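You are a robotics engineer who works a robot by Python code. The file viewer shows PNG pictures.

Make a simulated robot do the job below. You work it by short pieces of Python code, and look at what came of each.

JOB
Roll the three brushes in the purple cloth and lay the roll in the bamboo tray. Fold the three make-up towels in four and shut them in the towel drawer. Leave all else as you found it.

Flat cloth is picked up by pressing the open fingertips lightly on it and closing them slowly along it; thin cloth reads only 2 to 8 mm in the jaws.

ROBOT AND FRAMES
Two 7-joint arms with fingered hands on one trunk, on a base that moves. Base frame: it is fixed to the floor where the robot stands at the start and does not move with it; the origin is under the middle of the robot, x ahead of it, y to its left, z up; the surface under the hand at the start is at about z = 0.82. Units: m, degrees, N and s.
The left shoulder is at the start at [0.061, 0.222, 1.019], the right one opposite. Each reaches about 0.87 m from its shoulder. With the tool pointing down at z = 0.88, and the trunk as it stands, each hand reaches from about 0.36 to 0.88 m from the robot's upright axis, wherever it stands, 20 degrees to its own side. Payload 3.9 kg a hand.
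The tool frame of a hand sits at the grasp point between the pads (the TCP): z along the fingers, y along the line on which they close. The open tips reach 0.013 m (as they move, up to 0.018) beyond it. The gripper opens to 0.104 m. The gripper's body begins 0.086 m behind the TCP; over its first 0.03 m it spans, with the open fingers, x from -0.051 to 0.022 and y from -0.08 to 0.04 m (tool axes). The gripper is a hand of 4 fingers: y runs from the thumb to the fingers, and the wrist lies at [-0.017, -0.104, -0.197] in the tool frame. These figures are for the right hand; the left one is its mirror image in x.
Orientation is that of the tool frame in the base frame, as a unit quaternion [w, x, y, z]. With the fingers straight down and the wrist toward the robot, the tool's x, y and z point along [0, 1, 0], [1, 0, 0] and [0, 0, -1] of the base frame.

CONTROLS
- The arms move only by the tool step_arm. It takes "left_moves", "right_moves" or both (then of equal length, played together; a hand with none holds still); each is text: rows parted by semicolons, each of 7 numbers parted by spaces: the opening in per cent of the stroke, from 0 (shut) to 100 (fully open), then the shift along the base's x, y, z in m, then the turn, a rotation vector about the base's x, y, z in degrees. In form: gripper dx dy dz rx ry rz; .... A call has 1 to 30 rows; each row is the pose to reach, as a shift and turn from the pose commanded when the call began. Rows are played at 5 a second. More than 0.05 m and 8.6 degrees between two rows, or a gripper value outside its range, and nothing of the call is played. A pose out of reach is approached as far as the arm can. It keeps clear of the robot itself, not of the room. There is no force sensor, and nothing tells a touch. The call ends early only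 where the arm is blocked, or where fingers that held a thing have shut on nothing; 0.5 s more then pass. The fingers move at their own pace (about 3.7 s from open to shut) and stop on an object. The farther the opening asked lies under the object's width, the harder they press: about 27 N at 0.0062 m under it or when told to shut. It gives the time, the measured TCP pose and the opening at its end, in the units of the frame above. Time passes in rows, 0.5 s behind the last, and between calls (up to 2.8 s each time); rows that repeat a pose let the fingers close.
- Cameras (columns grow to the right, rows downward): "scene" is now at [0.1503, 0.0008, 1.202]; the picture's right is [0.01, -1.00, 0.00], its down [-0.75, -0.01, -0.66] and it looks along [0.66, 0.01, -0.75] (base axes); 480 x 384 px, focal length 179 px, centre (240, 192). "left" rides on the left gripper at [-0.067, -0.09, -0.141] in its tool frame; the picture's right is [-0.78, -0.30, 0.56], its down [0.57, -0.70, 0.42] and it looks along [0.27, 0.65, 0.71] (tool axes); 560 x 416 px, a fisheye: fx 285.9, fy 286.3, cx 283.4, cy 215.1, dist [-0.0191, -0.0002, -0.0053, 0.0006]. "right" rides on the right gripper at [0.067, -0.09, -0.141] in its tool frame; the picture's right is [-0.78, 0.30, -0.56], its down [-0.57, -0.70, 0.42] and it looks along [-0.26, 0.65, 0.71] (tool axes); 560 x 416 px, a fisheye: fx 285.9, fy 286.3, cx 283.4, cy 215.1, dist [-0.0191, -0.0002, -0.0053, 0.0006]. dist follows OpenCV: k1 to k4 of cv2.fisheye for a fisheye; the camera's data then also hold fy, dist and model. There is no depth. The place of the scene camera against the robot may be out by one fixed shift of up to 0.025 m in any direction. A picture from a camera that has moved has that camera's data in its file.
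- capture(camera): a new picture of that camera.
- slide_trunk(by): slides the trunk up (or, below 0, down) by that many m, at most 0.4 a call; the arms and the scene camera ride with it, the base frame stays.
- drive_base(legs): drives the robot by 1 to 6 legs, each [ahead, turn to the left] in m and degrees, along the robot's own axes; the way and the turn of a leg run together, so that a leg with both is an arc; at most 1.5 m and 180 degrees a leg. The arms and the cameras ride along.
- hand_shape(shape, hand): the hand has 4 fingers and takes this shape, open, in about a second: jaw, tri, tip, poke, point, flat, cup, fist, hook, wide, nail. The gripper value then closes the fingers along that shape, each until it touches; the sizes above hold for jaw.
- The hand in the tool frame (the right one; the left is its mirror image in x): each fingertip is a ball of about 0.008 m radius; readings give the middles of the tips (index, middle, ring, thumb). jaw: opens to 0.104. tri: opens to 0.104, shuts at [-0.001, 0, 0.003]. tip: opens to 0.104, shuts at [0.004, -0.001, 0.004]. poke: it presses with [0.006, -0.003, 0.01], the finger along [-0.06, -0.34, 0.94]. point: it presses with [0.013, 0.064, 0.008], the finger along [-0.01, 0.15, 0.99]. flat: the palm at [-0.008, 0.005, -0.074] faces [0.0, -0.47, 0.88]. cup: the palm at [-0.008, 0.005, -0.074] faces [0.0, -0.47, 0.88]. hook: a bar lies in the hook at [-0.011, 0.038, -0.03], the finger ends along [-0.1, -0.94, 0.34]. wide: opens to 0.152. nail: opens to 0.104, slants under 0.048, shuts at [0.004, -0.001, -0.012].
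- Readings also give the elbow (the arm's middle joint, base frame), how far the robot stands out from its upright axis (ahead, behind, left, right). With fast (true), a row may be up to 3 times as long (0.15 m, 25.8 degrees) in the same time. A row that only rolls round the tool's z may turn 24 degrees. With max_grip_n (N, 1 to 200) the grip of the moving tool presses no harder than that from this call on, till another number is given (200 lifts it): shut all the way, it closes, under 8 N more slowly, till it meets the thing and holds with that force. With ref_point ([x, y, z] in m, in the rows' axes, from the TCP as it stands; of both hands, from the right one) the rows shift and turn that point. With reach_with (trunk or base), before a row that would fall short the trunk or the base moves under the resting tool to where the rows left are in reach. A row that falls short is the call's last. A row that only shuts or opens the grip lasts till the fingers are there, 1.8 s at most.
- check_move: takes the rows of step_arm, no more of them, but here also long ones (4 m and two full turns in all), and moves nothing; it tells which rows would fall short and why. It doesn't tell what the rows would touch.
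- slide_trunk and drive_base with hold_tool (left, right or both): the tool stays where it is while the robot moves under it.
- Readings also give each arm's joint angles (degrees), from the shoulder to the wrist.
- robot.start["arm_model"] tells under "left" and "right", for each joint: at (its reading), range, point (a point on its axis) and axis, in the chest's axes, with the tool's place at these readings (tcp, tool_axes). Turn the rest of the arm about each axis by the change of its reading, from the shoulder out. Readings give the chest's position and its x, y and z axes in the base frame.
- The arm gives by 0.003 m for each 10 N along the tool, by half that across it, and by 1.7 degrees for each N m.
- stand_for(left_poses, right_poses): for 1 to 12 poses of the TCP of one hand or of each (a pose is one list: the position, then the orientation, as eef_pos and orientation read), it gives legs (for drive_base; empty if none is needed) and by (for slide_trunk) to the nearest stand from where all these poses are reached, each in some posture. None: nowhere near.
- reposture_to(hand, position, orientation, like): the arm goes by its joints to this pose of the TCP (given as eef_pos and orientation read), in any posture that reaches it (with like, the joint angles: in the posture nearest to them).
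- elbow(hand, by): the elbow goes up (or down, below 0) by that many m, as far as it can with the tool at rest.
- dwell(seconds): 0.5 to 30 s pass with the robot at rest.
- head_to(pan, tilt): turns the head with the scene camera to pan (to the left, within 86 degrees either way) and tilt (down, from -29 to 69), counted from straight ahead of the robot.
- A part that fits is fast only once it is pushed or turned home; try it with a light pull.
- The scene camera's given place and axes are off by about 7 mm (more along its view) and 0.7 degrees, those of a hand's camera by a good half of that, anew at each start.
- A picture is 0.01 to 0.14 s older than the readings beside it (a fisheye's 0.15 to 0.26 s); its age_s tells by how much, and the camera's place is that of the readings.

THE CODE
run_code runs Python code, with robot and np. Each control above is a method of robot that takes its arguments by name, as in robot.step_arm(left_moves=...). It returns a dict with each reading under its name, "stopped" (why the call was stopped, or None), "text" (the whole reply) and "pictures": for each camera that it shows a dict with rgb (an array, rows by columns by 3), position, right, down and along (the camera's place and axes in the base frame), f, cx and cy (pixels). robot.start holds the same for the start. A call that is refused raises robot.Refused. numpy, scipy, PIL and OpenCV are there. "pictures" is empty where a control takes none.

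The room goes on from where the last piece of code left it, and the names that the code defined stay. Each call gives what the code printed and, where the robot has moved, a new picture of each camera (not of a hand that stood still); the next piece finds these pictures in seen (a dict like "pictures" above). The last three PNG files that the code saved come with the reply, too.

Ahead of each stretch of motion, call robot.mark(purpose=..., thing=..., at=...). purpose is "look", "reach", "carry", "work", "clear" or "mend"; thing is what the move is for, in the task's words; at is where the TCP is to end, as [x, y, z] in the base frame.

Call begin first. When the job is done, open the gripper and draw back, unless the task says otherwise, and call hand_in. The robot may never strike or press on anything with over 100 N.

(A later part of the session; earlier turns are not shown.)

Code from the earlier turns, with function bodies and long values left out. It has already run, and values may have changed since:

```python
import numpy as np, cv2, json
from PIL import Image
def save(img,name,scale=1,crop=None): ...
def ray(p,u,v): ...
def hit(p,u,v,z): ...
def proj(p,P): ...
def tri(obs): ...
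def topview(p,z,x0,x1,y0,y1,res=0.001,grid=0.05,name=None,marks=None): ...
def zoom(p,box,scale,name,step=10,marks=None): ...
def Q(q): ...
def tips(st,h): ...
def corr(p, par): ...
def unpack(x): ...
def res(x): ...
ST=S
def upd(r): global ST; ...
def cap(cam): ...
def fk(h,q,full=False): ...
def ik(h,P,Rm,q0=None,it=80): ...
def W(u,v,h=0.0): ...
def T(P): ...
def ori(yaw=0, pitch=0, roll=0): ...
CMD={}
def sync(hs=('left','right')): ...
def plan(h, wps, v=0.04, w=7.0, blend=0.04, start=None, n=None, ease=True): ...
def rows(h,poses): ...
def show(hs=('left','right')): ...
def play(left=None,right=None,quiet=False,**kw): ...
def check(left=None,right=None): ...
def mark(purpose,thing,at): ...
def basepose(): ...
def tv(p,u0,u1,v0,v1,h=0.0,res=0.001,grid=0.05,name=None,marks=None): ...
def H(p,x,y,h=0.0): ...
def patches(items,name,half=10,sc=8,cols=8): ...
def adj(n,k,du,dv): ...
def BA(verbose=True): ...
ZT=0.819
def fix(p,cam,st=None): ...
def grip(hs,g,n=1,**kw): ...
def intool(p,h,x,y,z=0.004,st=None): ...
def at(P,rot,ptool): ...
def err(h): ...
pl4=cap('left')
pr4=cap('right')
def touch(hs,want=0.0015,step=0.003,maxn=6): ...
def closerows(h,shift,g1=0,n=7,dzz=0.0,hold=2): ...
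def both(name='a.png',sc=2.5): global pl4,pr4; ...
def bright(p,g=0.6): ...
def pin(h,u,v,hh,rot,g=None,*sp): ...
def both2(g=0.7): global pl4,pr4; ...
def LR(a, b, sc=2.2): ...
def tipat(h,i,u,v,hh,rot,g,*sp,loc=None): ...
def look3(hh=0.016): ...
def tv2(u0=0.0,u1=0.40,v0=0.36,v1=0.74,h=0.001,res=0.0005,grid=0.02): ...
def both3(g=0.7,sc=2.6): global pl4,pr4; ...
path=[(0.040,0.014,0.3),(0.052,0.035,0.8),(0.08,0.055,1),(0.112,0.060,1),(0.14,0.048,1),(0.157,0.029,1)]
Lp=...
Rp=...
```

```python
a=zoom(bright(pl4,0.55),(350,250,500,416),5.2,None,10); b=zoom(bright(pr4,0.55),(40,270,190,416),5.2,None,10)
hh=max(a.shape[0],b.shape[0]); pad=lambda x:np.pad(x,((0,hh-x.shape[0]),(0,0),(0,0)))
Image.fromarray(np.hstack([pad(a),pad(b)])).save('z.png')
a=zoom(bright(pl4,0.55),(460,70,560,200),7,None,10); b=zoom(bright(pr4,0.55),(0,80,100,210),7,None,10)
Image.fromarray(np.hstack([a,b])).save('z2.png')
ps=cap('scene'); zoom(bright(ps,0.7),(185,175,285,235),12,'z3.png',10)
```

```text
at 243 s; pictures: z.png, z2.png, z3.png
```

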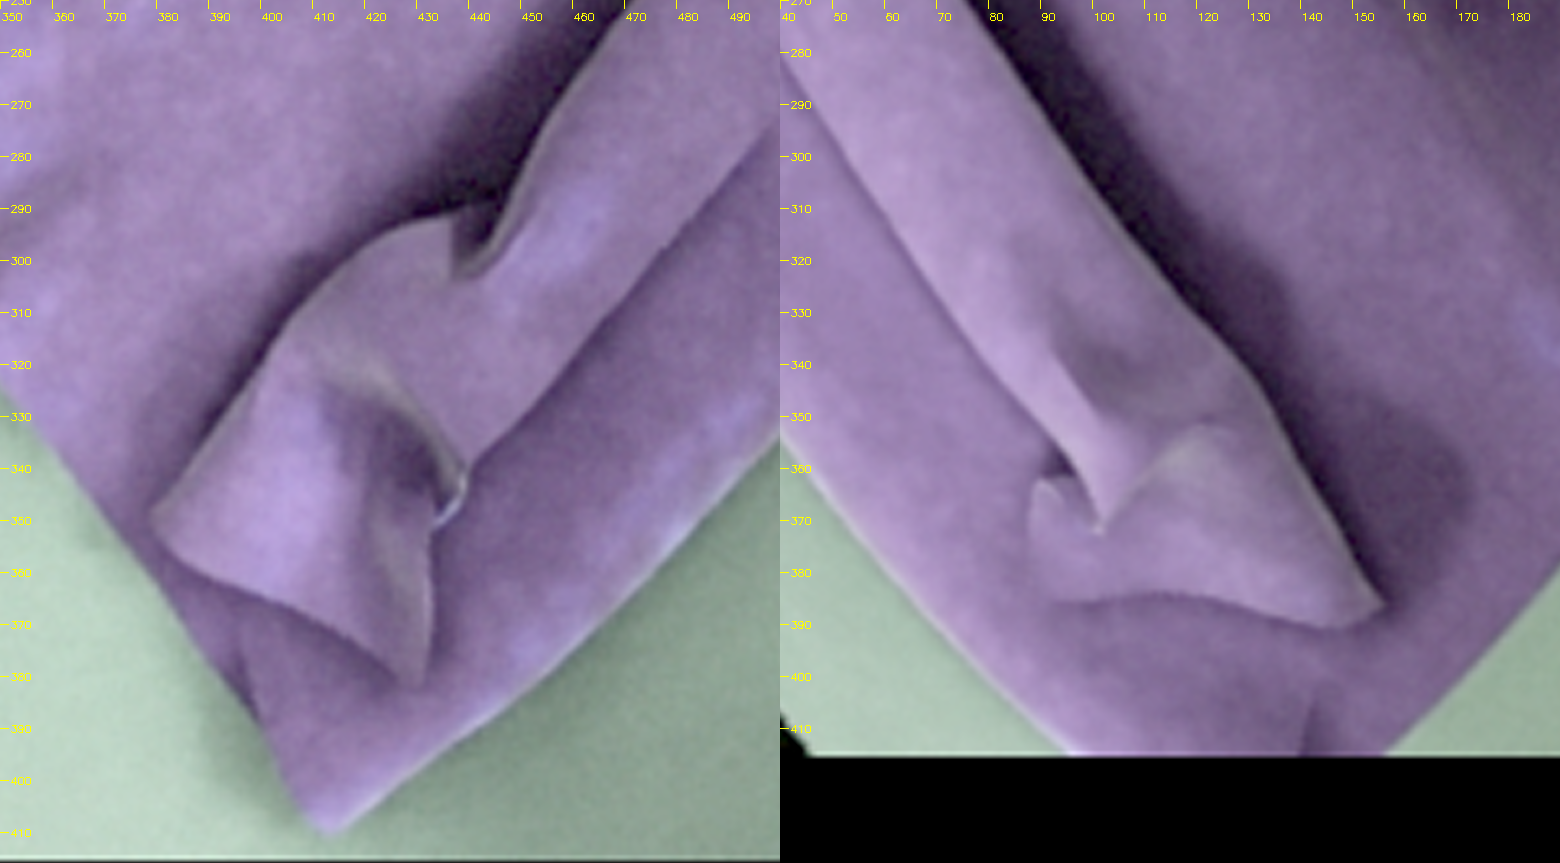

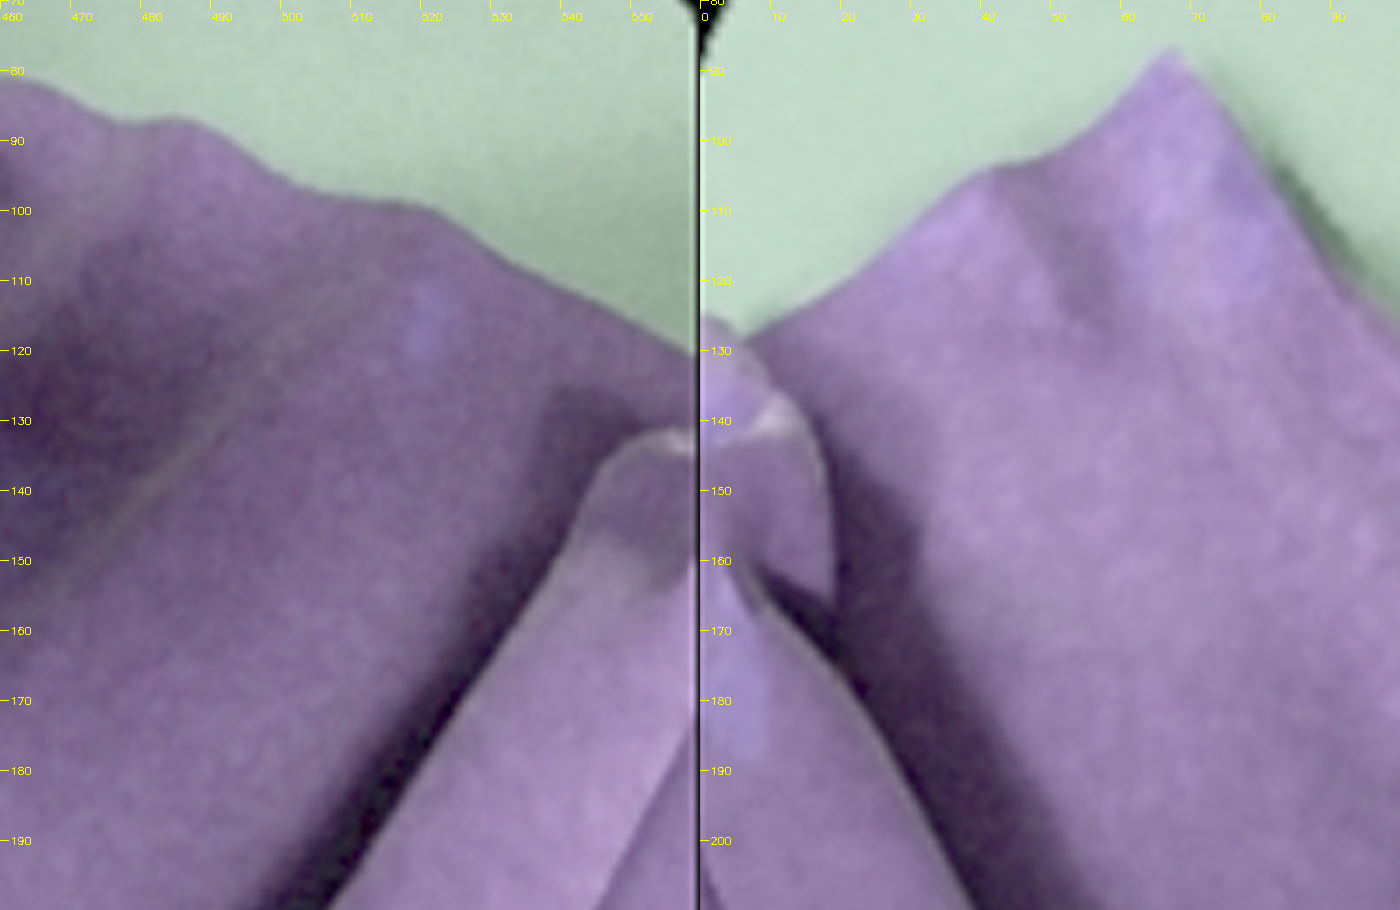

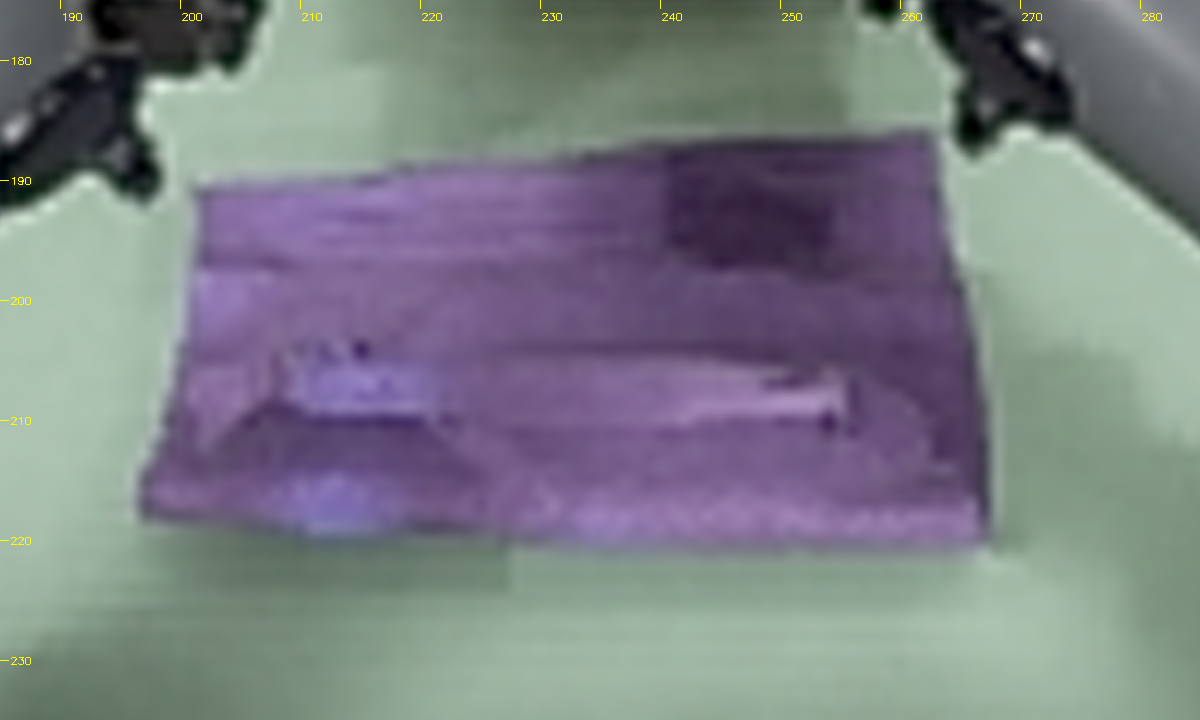

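```python
plA,prA=pl4,pr4
for hh in (0.02,0.025,0.03): print(hh,H(pl4,438,345,hh).round(4),H(pl4,429,381,hh).round(4),H(pr4,101,372,hh).round(4),H(pr4,90,362,hh).round(4))
print({k:[j['range'] for j in robot.start['arm_model'][k]['joints']] if 'joints' in robot.start['arm_model'][k] else robot.start['arm_model'][k].keys() for k in ('left','right')})
mark('mend','turned-back edge of the purple cloth',W(0.15,0.635,0.062))
Lp=plan('left',[(W(0.148,0.635,0.062),ori(-88,1),24)])
Rp=plan('right',[(W(0.15,0.452,0.067),ori(88,1),24)],n=len(Lp))
play(left=Lp,right=Rp)
both3(0.6)
```

```text
0.02 [0.1518 0.6277 0.02  ] [0.1385 0.6463 0.02  ] [0.1505 0.4558 0.02  ] [0.1498 0.4646 0.02  ]
0.025 [0.1514 0.6275 0.025 ] [0.1384 0.6456 0.025 ] [0.1509 0.4559 0.025 ] [0.1501 0.4645 0.025 ]
0.03 [0.151  0.6273 0.03  ] [0.1384 0.6449 0.03  ] [0.1512 0.456  0.03  ] [0.1505 0.4644 0.03  ]
{'left': dict_keys(['at', 'range', 'point', 'axis', 'slides', 'tcp', 'tool_axes']), 'right': dict_keys(['at', 'range', 'point', 'axis', 'slides', 'tcp', 'tool_axes'])}
left uvh [0.1484 0.6352 0.062 ] err mm [ 0.4  0.2 -0. ] deg 0.3 gap 0.0273 q [22.7, 47.1, -29.6, 114.0, 79.1, -74.5, -42.4] elbow [-0.133  0.936  0.22 ]
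    tips [[-0.0089, 0.0202, 0.0042], [0.0108, 0.0215, 0.0028], [0.0313, 0.0211, -0.0009], [0.0001, -0.0217, 0.0029]]  tip h mm [58.2 59.7 63.4 58.7]
right uvh [0.1503 0.4522 0.0672] err mm [0.3 0.2 0.2] deg 0.3 gap 0.0271 q [29.8, 43.1, -37.1, 112.2, 76.5, -72.5, -37.2] elbow [-0.113  0.127  0.222]
    tips [[0.0095, 0.0207, 0.0045], [-0.0114, 0.0206, 0.004], [-0.0304, 0.0211, -0.0008], [0.0002, -0.0209, 0.0023]]  tip h mm [63.  63.6 68.5 64.5]
t 245.9 chest [-0.341  0.523  0.398] 1.2167
at 246 s; pictures: scene, right, left, a.png
```

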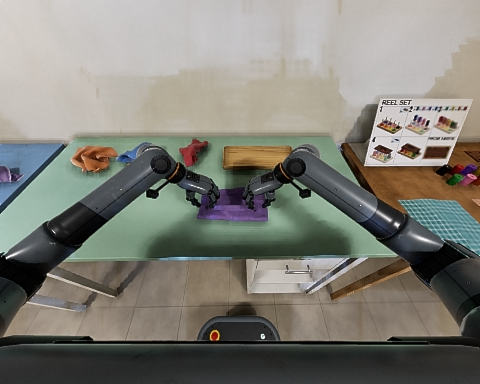

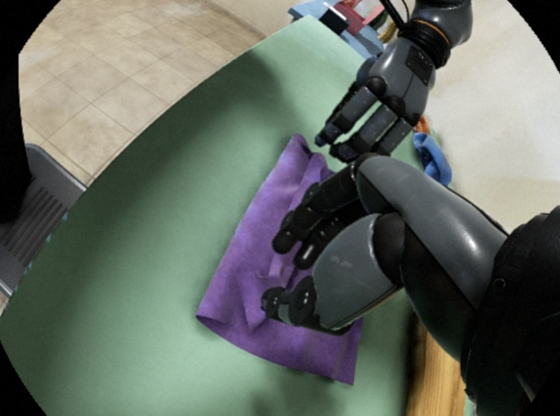

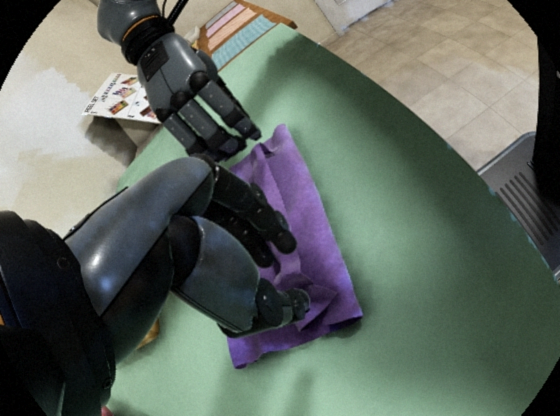

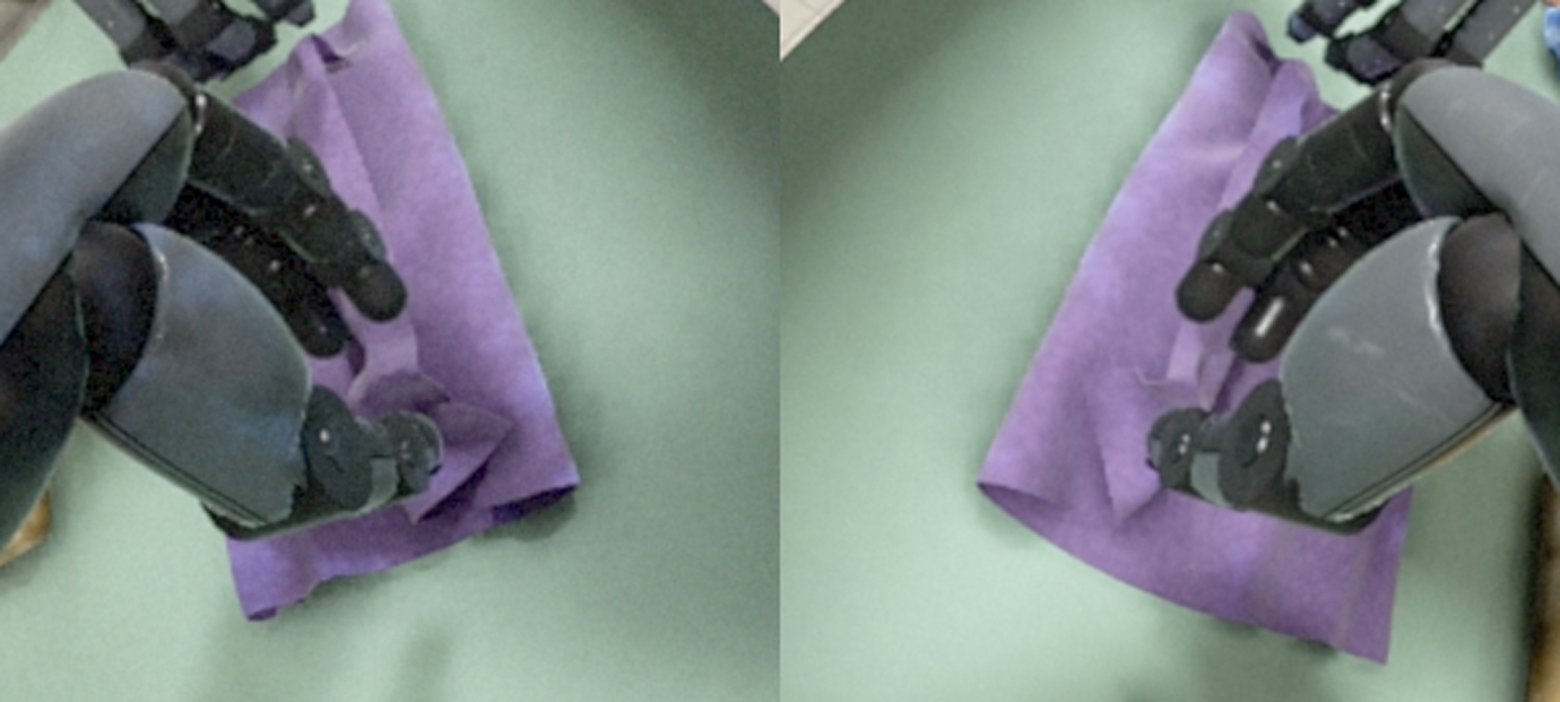

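```python
def ray_marks(pA,x,y,pB,hs=(0.01,0.02,0.03,0.04)):
    return [proj(pB,hit(pA,x,y,ZT+h)) for h in hs]
a=zoom(bright(pl4,0.5),(255,235,365,345),7,None,10,marks=ray_marks(plA,438,345,pl4)+ray_marks(plA,429,381,pl4)+ray_marks(plA,379,349,pl4))
b=zoom(bright(pr4,0.5),(215,235,325,345),7,None,10,marks=ray_marks(prA,101,372,pr4)+ray_marks(prA,90,362,pr4)+ray_marks(prA,156,386,pr4))
Image.fromarray(np.hstack([a,b])).save('z.png')
a=zoom(bright(pl4,0.5),(230,115,310,195),9,None,10); b=zoom(bright(pr4,0.5),(270,120,350,200),9,None,10)
Image.fromarray(np.hstack([a,b])).save('z2.png')
print(robot.start['arm_model']['left']['range'],robot.start['arm_model']['right']['range'])
```

```text
[[-66.0, 170.0], [-23.0, 147.0], [-147.0, 147.0], [2.0, 144.0], [-164.0, 164.0], [-115.0, 115.0], [-172.0, 172.0]] [[-66.0, 170.0], [-23.0, 147.0], [-147.0, 147.0], [2.0, 144.0], [-164.0, 164.0], [-115.0, 115.0], [-172.0, 172.0]]
at 246 s; pictures: z.png, z2.png
```

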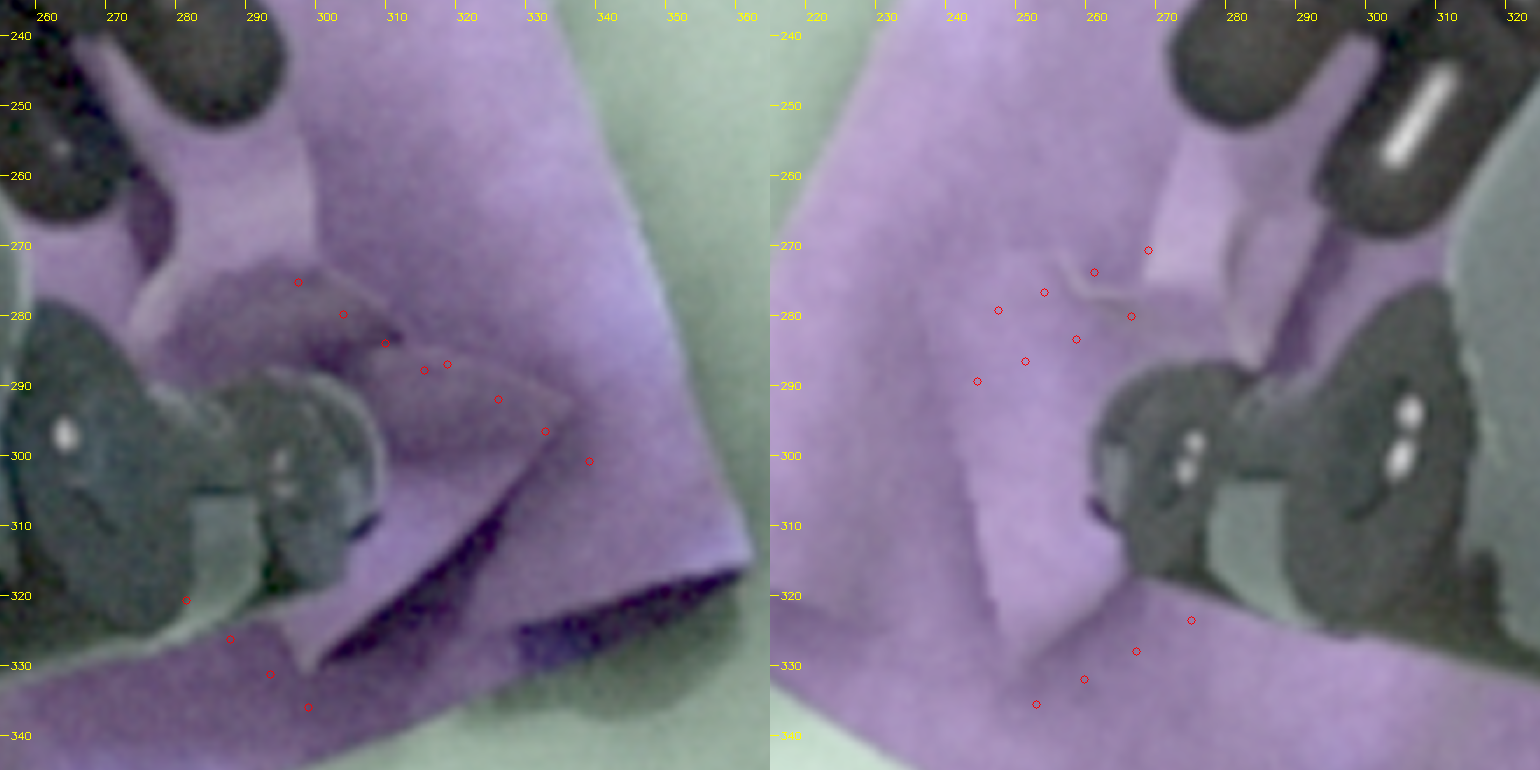

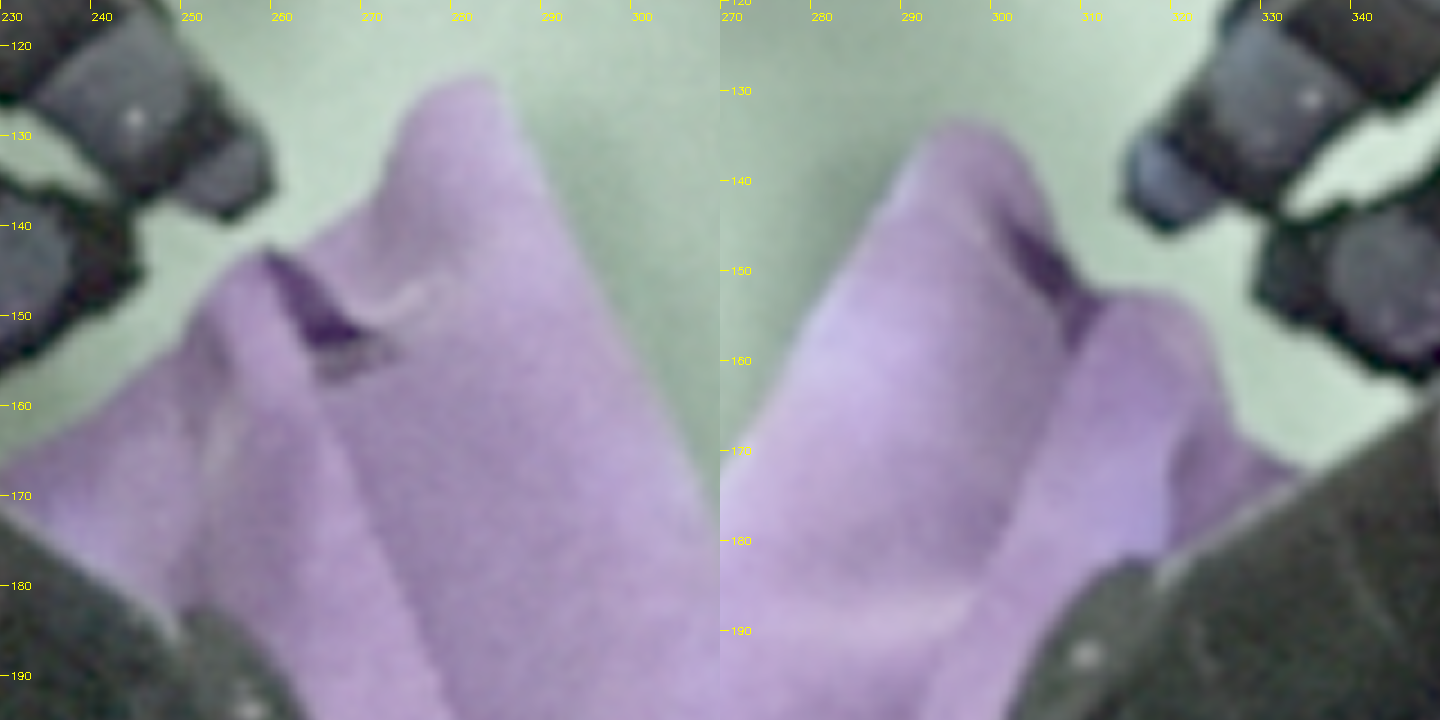

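```python
def t2(*a):
    X,e=tri(list(a)); return T(X).round(4),np.round(e,4)
print('L corner',t2((plA,429,381),(pl4,337,293)))
print('L ear far',t2((plA,379,349),(pl4,299,331)))
print('L kink low',t2((plA,433,351),(pl4,312,283)))
print('L kink inner',t2((plA,440,339),(pl4,300,272)))
print('L fold end',t2((plA,411,410),(pl4,362,315)))
print('R ear far',t2((prA,156,386),(pr4,249,331)))
print('R ear corner?',t2((prA,92,385),(pr4,240,272)))
print('R ear c2',t2((prA,90,362),(pr4,256,271)))
print('R kink',t2((prA,101,372),(pr4,268,277)),t2((prA,101,372),(pl4,260,143)),t2((pr4,268,277),(pl4,260,143)))
print('R corner via L',t2((prA,90,362),(pl4,265,157)),t2((prA,90,362),(pl4,275,154)),t2((prA,92,385),(pl4,280,146)))
tv2(0.09,0.24,0.40,0.69,h=0.03,res=0.0004,grid=0.01)
```

```text
L corner (array([0.1368, 0.6456, 0.0183]), array([[ 2.8,  0.8],
       [-1.6,  2.1]]))
L ear far (array([0.1774, 0.6567, 0.0145]), array([[ 2.1,  0.6],
       [-1.3,  1.4]]))
L kink low (array([0.1495, 0.6312, 0.0251]), array([[ 2.6,  0.7],
       [-1.4,  1.8]]))
L kink inner (array([0.1511, 0.6233, 0.035 ]), array([[ 2.3,  0.6],
       [-1.2,  1.6]]))
L fold end (array([0.1288, 0.6673, 0.0101]), array([[ 3.3,  1. ],
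       [-2. ,  2.7]]))
R ear far (array([0.1681, 0.425 , 0.0083]), array([[-3.4,  0.3],
       [ 1.6,  2.5]]))
R ear corner? (array([0.1379, 0.4563, 0.0262]), array([[-4.7,  0.2],
       [ 1.7,  3.7]]))
R ear c2 (array([0.1488, 0.4656, 0.0253]), array([[-2.7,  0. ],
       [ 0.9,  2.1]]))
R kink (array([0.1515, 0.4569, 0.0429]), array([[-1.4,  0. ],
       [ 0.5,  1. ]])) (array([0.1477, 0.455 , 0.0331]), array([[-2.5,  5.5],
       [-2.1,  2.6]])) (array([0.1474, 0.4589, 0.0386]), array([[-6.5, -2.4],
       [-4.2,  1.5]]))
R corner via L (array([0.1496, 0.4645, 0.021 ]), array([[-0.2,  0.4],
       [-0.2,  0.2]])) (array([0.1443, 0.4633, 0.0136]), array([[-3.2,  6.6],
       [-2.9,  3.5]])) (array([0.1344, 0.4528, 0.0108]), array([[-2.3,  5.1],
       [-2.1,  2.8]]))
at 246 s; pictures: t0.png
```

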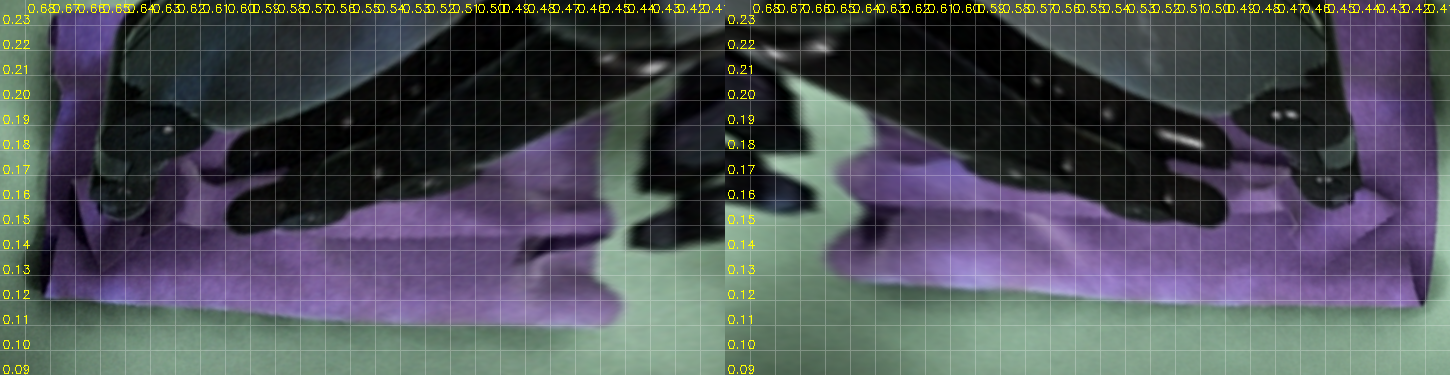

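```python
mark('mend','turned-back edge of the purple cloth',W(0.154,0.621,0.035))
Lp=plan('left',[(W(0.153,0.623,0.048),None,24,0.012),(W(0.154,0.623,0.0335),None,24,0.008)])
Rp=plan('right',[(W(0.154,0.457,0.053),None,24,0.012),(W(0.155,0.457,0.0385),None,24,0.008)],n=len(Lp))
def closeat(last,n=6,hold=2,g1=0,d=np.zeros(3)):
    p,r_,g=last; return [(p+d*i/n,r_,g+(g1-g)*i/n) for i in range(1,n+1)]+[(p+d,r_,g1)]*hold
play(left=Lp+closeat(Lp[-1]),right=Rp+closeat(Rp[-1]),max_grip_n=15)
both3(0.6)
```

```text
left uvh [0.1545 0.6225 0.0338] err mm [ 0.5 -0.5  0.3] deg 0.2 gap 0.0042 q [23.3, 44.1, -32.9, 110.0, 76.4, -72.1, -44.0] elbow [-0.129  0.923  0.211]
    tips [[-0.0072, 0.0076, 0.0023], [0.0111, 0.0074, 0.0013], [0.0311, 0.0037, 0.001], [-0.0001, -0.0035, 0.0003]]  tip h mm [31.6 32.7 33.  33.4]
right uvh [0.1553 0.4568 0.0387] err mm [ 0.3 -0.2  0.2] deg 0.3 gap 0.0 q [29.3, 41.1, -39.4, 108.5, 74.7, -70.1, -39.6] elbow [-0.114  0.135  0.214]
    tips [[0.0065, 0.0019, 0.004], [-0.0114, 0.0035, 0.0043], [-0.0287, 0.0004, -0.0004], [-0.0018, -0.0049, 0.0037]]  tip h mm [34.7 34.5 39.2 34.9]
t 250.6 chest [-0.341  0.523  0.398] 1.2167
at 252 s; pictures: scene, right, left, a.png
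```

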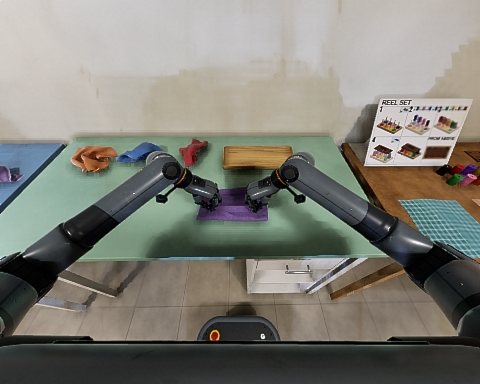

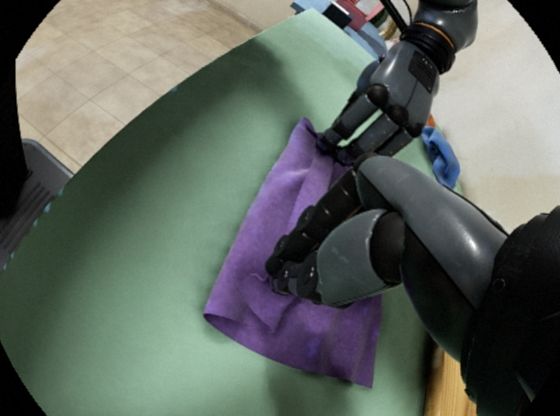

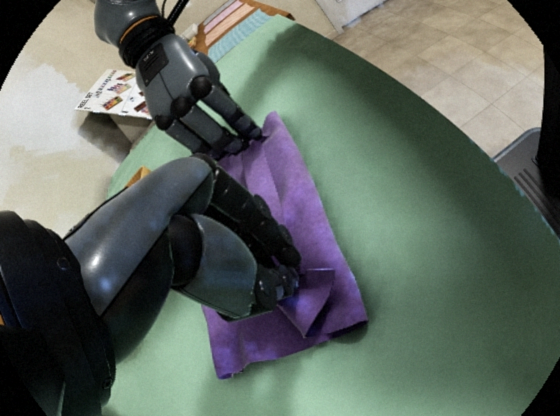

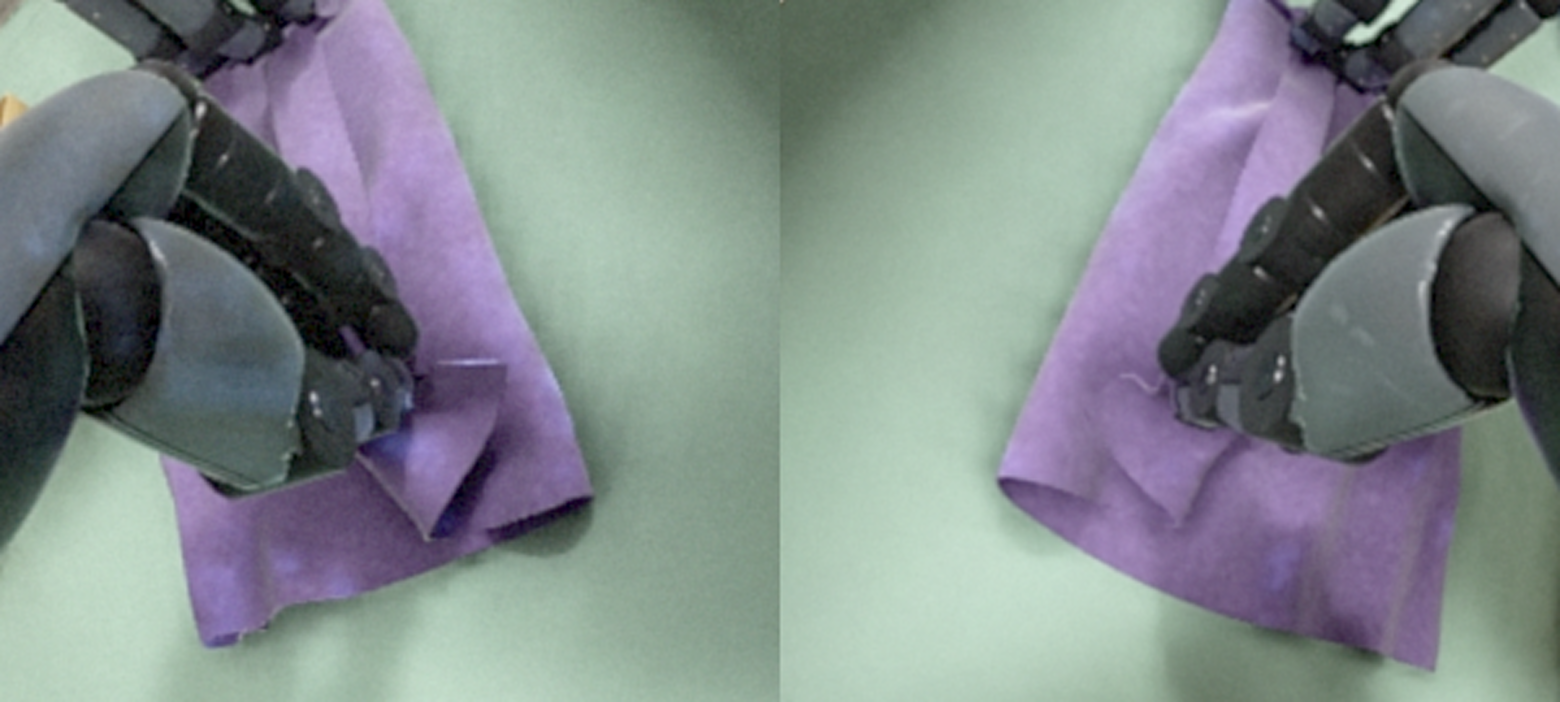

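```python
mark('mend','turned-back edge of the purple cloth',W(0.18,0.62,0.05))
Lp=plan('left',[(W(0.160,0.623,0.046),None,0),(W(0.172,0.623,0.053),None,0),(W(0.186,0.623,0.051),None,0)],v=0.009)
Rp=plan('right',[(W(0.154,0.457,0.056),None,4,0.01),(W(0.154,0.462,0.06),None,26,0.01)],n=len(Lp))
play(left=Lp,right=Rp)
both3(0.6)
```

```text
left uvh [0.1865 0.6222 0.0508] err mm [ 0.5 -0.8 -0.2] deg 0.3 gap 0.0042 q [28.9, 42.3, -32.4, 104.1, 78.7, -74.4, -45.3] elbow [-0.104  0.912  0.219]
    tips [[-0.0072, 0.0076, 0.0023], [0.0111, 0.0074, 0.0013], [0.0311, 0.0037, 0.001], [-0.0001, -0.0035, 0.0003]]  tip h mm [48.6 49.7 50.  50.4]
right uvh [0.1547 0.462  0.0602] err mm [ 0.7 -0.   0.2] deg 0.3 gap 0.0233 q [30.7, 41.4, -38.5, 110.4, 75.3, -71.8, -37.1] elbow [-0.108  0.135  0.219]
    tips [[0.0088, 0.0218, 0.0032], [-0.0113, 0.0204, 0.0042], [-0.031, 0.0204, -0.0001], [0.0003, -0.0227, 0.0038]]  tip h mm [57.4 56.4 60.8 55.9]
t 254.8 chest [-0.341  0.523  0.398] 1.2167
at 255 s; pictures: scene, right, left, a.png
```

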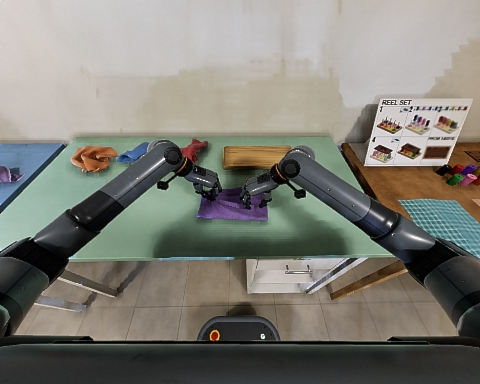

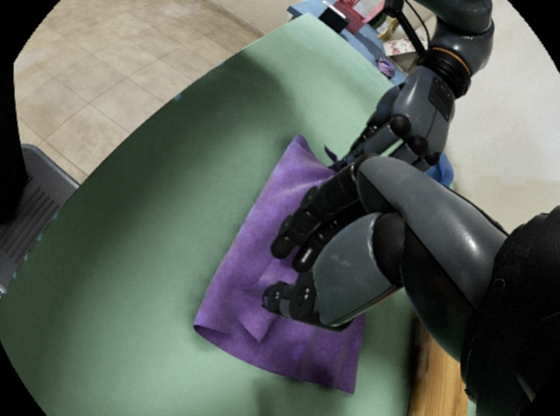

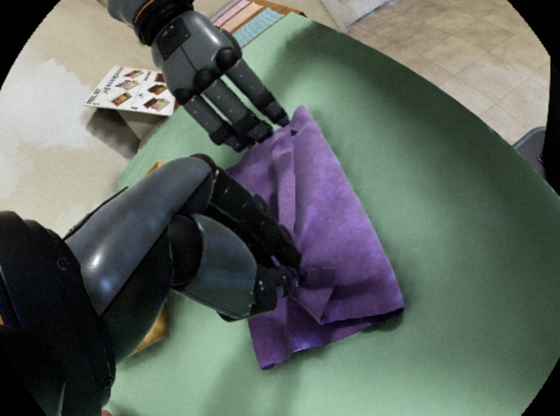

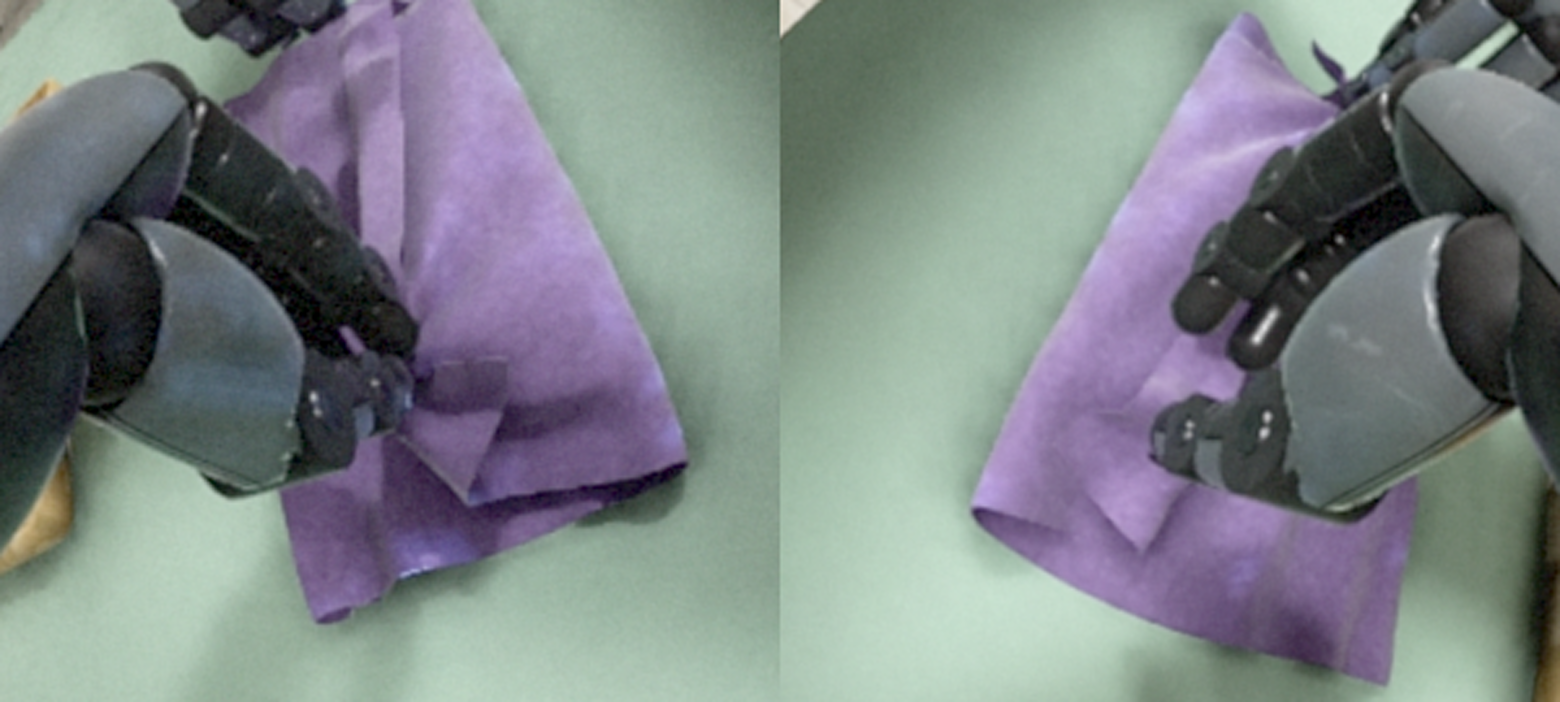

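```python
a=zoom(bright(pl4,0.55),(230,100,420,350),4.2,None,20); ps=cap('scene'); b=zoom(bright(ps,0.7),(190,170,280,230),8,None,10)
b=np.pad(b,((0,a.shape[0]-b.shape[0]),(0,0),(0,0)))
Image.fromarray(np.hstack([a,b])).save('z.png')
tv2(0.09,0.30,0.40,0.69,h=0.02,res=0.0004,grid=0.02)
```

```text
at 255 s; pictures: z.png, t0.png
```

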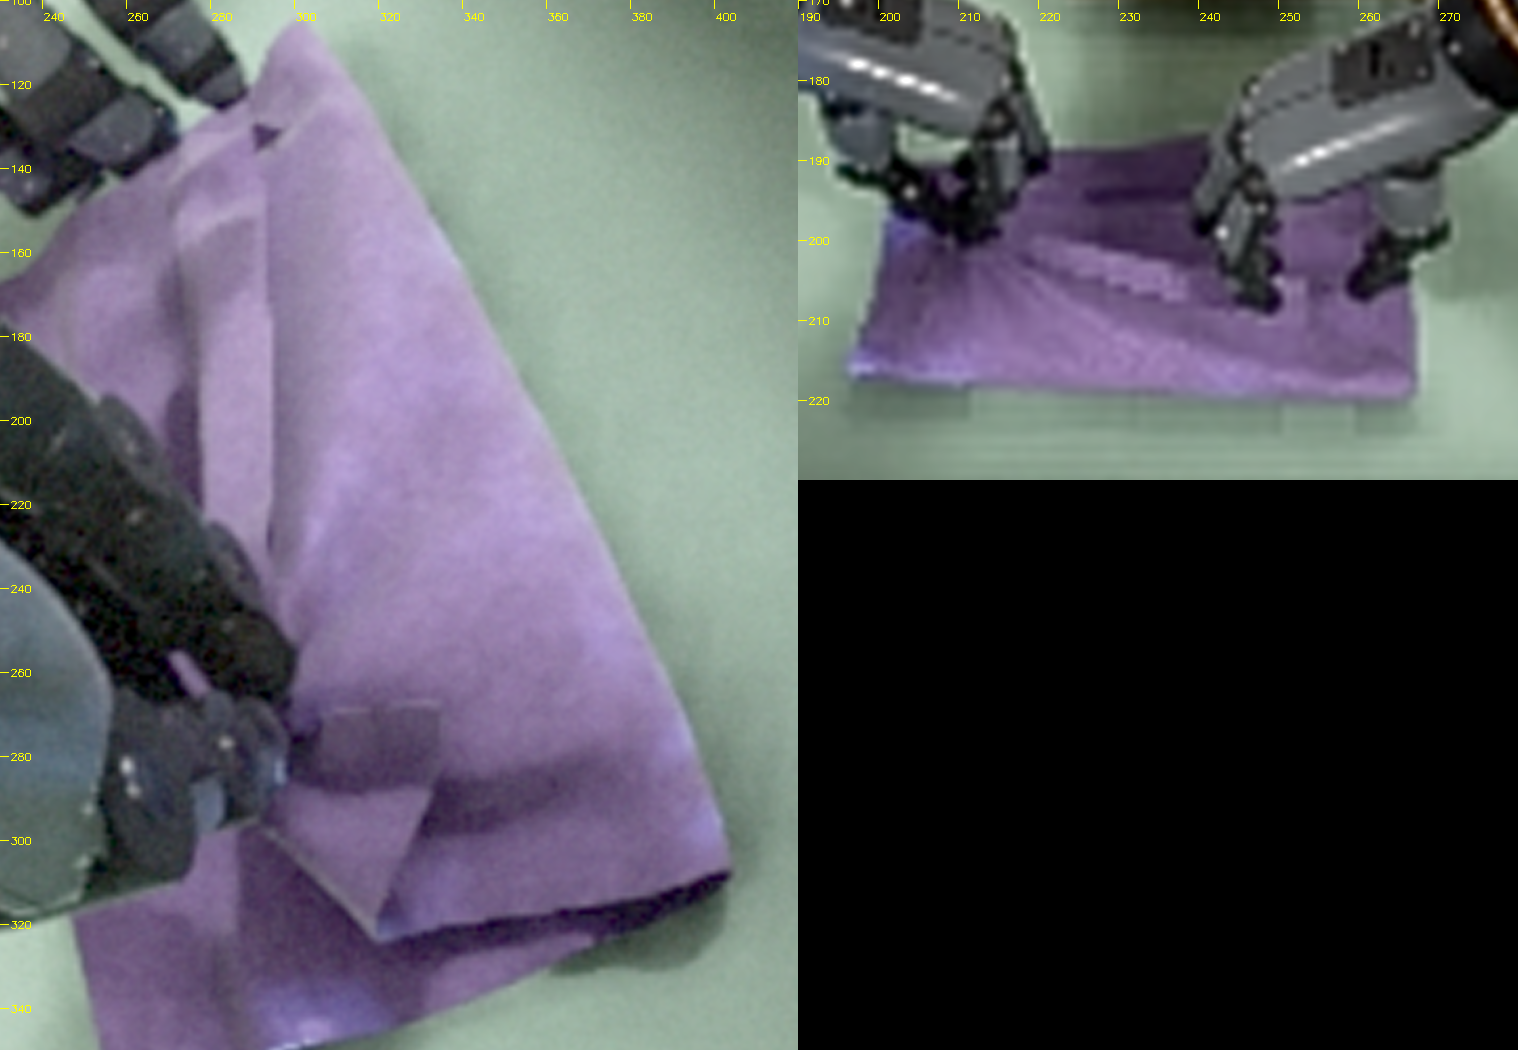

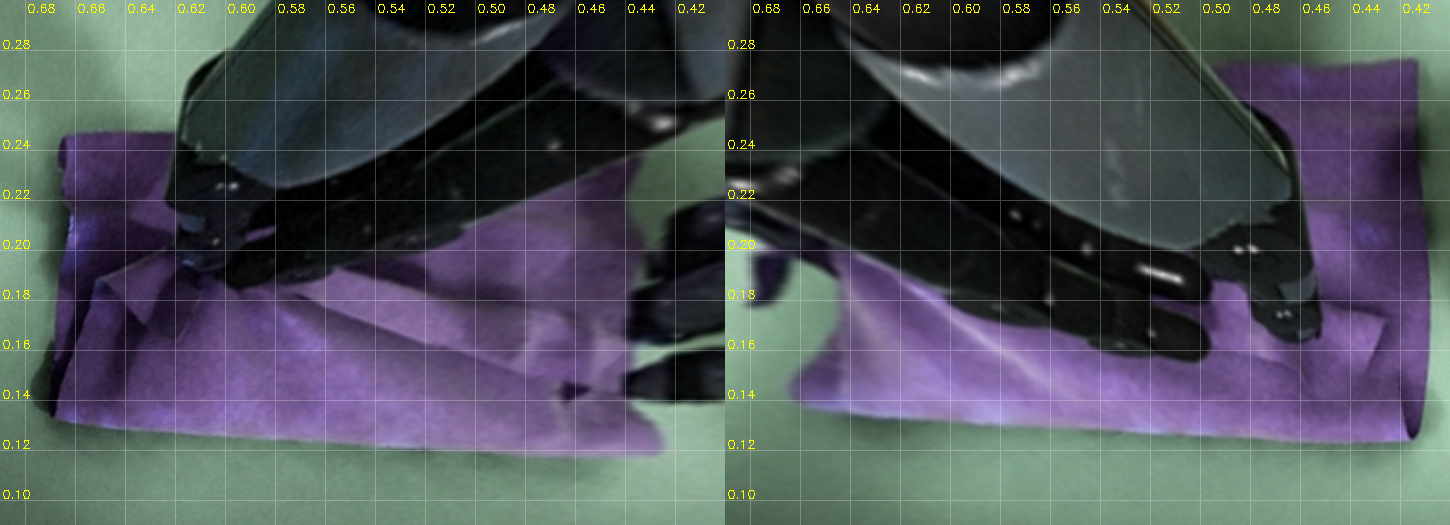

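```python
mark('mend','turned-back edge of the purple cloth',W(0.11,0.53,0.06))
r0=ori(25,-12,12)
Rp=plan('right',[(W(0.13,0.47,0.085),ori(55,-4,4),26)],v=0.03)
play(right=Rp,quiet=True)
upd(robot.hand_shape(shape='point',hand='right')); CMD['right']=(CMD['right'][0],CMD['right'][1],100)
show(['right'])
IDX=np.array(ST['right_fingertips'][0])
Rp=plan('right',[tipat('right',0,0.150,0.548,0.058,r0,100,loc=IDX)],v=0.03)
print(np.round(T(Rp[-1][0]+r0.apply(np.array(ST['right_fingertips']))),3))
r=check(right=Rp+[tipat('right',0,0.158,0.548,0.034,r0,100,loc=IDX),tipat('right',0,0.19,0.545,0.032,r0,100,loc=IDX),tipat('right',0,0.19,0.43,0.028,r0,100,loc=IDX)])
```

```text
right uvh [0.1304 0.4695 0.0852] err mm [ 0.4 -0.5  0.2] deg 0.2 gap 0.0 q [24.9, 41.4, -39.7, 123.8, 50.9, -74.1, 6.9] elbow [-0.133  0.131  0.203]
    tips [[0.0135, 0.0638, 0.0001], [-0.0108, -0.0081, -0.05], [-0.0293, -0.0105, -0.0562], [0.0198, 0.0324, -0.0259]]  tip h mm [ 81.7 134.7 139.7 110.2]
t 258.2 chest [-0.341  0.523  0.398] 1.2167
[[0.15  0.548 0.058]
 [0.111 0.489 0.116]
 [0.119 0.471 0.118]
 [0.127 0.537 0.091]]
check: every row is in reach
right fingertips at the last pose, as now bent (base frame): [[0.643, 0.217, 0.848], [0.594, 0.166, 0.905], [0.599, 0.146, 0.907], [0.617, 0.21, 0.88]]
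at 258 s; pictures: scene, right
```

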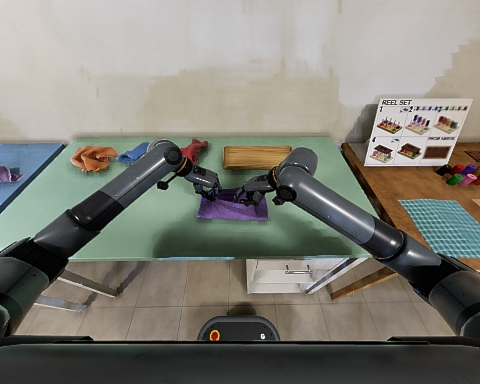

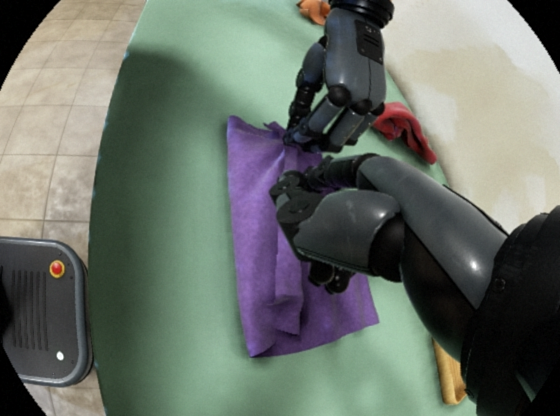

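```python
Rp=plan('right',[tipat('right',0,0.150,0.546,0.058,r0,100,loc=IDX),tipat('right',0,0.157,0.548,0.036,r0,100,0.012,loc=IDX)],v=0.03)
play(right=Rp)
pl4=cap('left'); pr4=cap('right'); ps=cap('scene')
a=zoom(bright(pl4,0.55),(230,100,420,350),3.4,None,20); b=zoom(bright(pr4,0.55),(200,100,420,350),3.4,None,20)
Image.fromarray(np.hstack([a,b])).save('z.png')
```

```text
right uvh [0.1079 0.507  0.0463] err mm [ 0.7 -0.1  0. ] deg 0.2 gap 0.096 q [20.9, 31.7, -45.8, 121.0, 32.7, -80.4, 39.4] elbow [-0.147  0.172  0.167]
    tips [[0.013, 0.0621, 0.0008], [-0.0111, -0.0073, -0.056], [-0.0302, -0.0093, -0.0623], [0.0187, 0.0292, -0.0273]]  tip h mm [ 35.7  99.1 101.6  70.4]
t 260.1 chest [-0.341  0.523  0.398] 1.2167
at 260 s; pictures: scene, right, z.png
```

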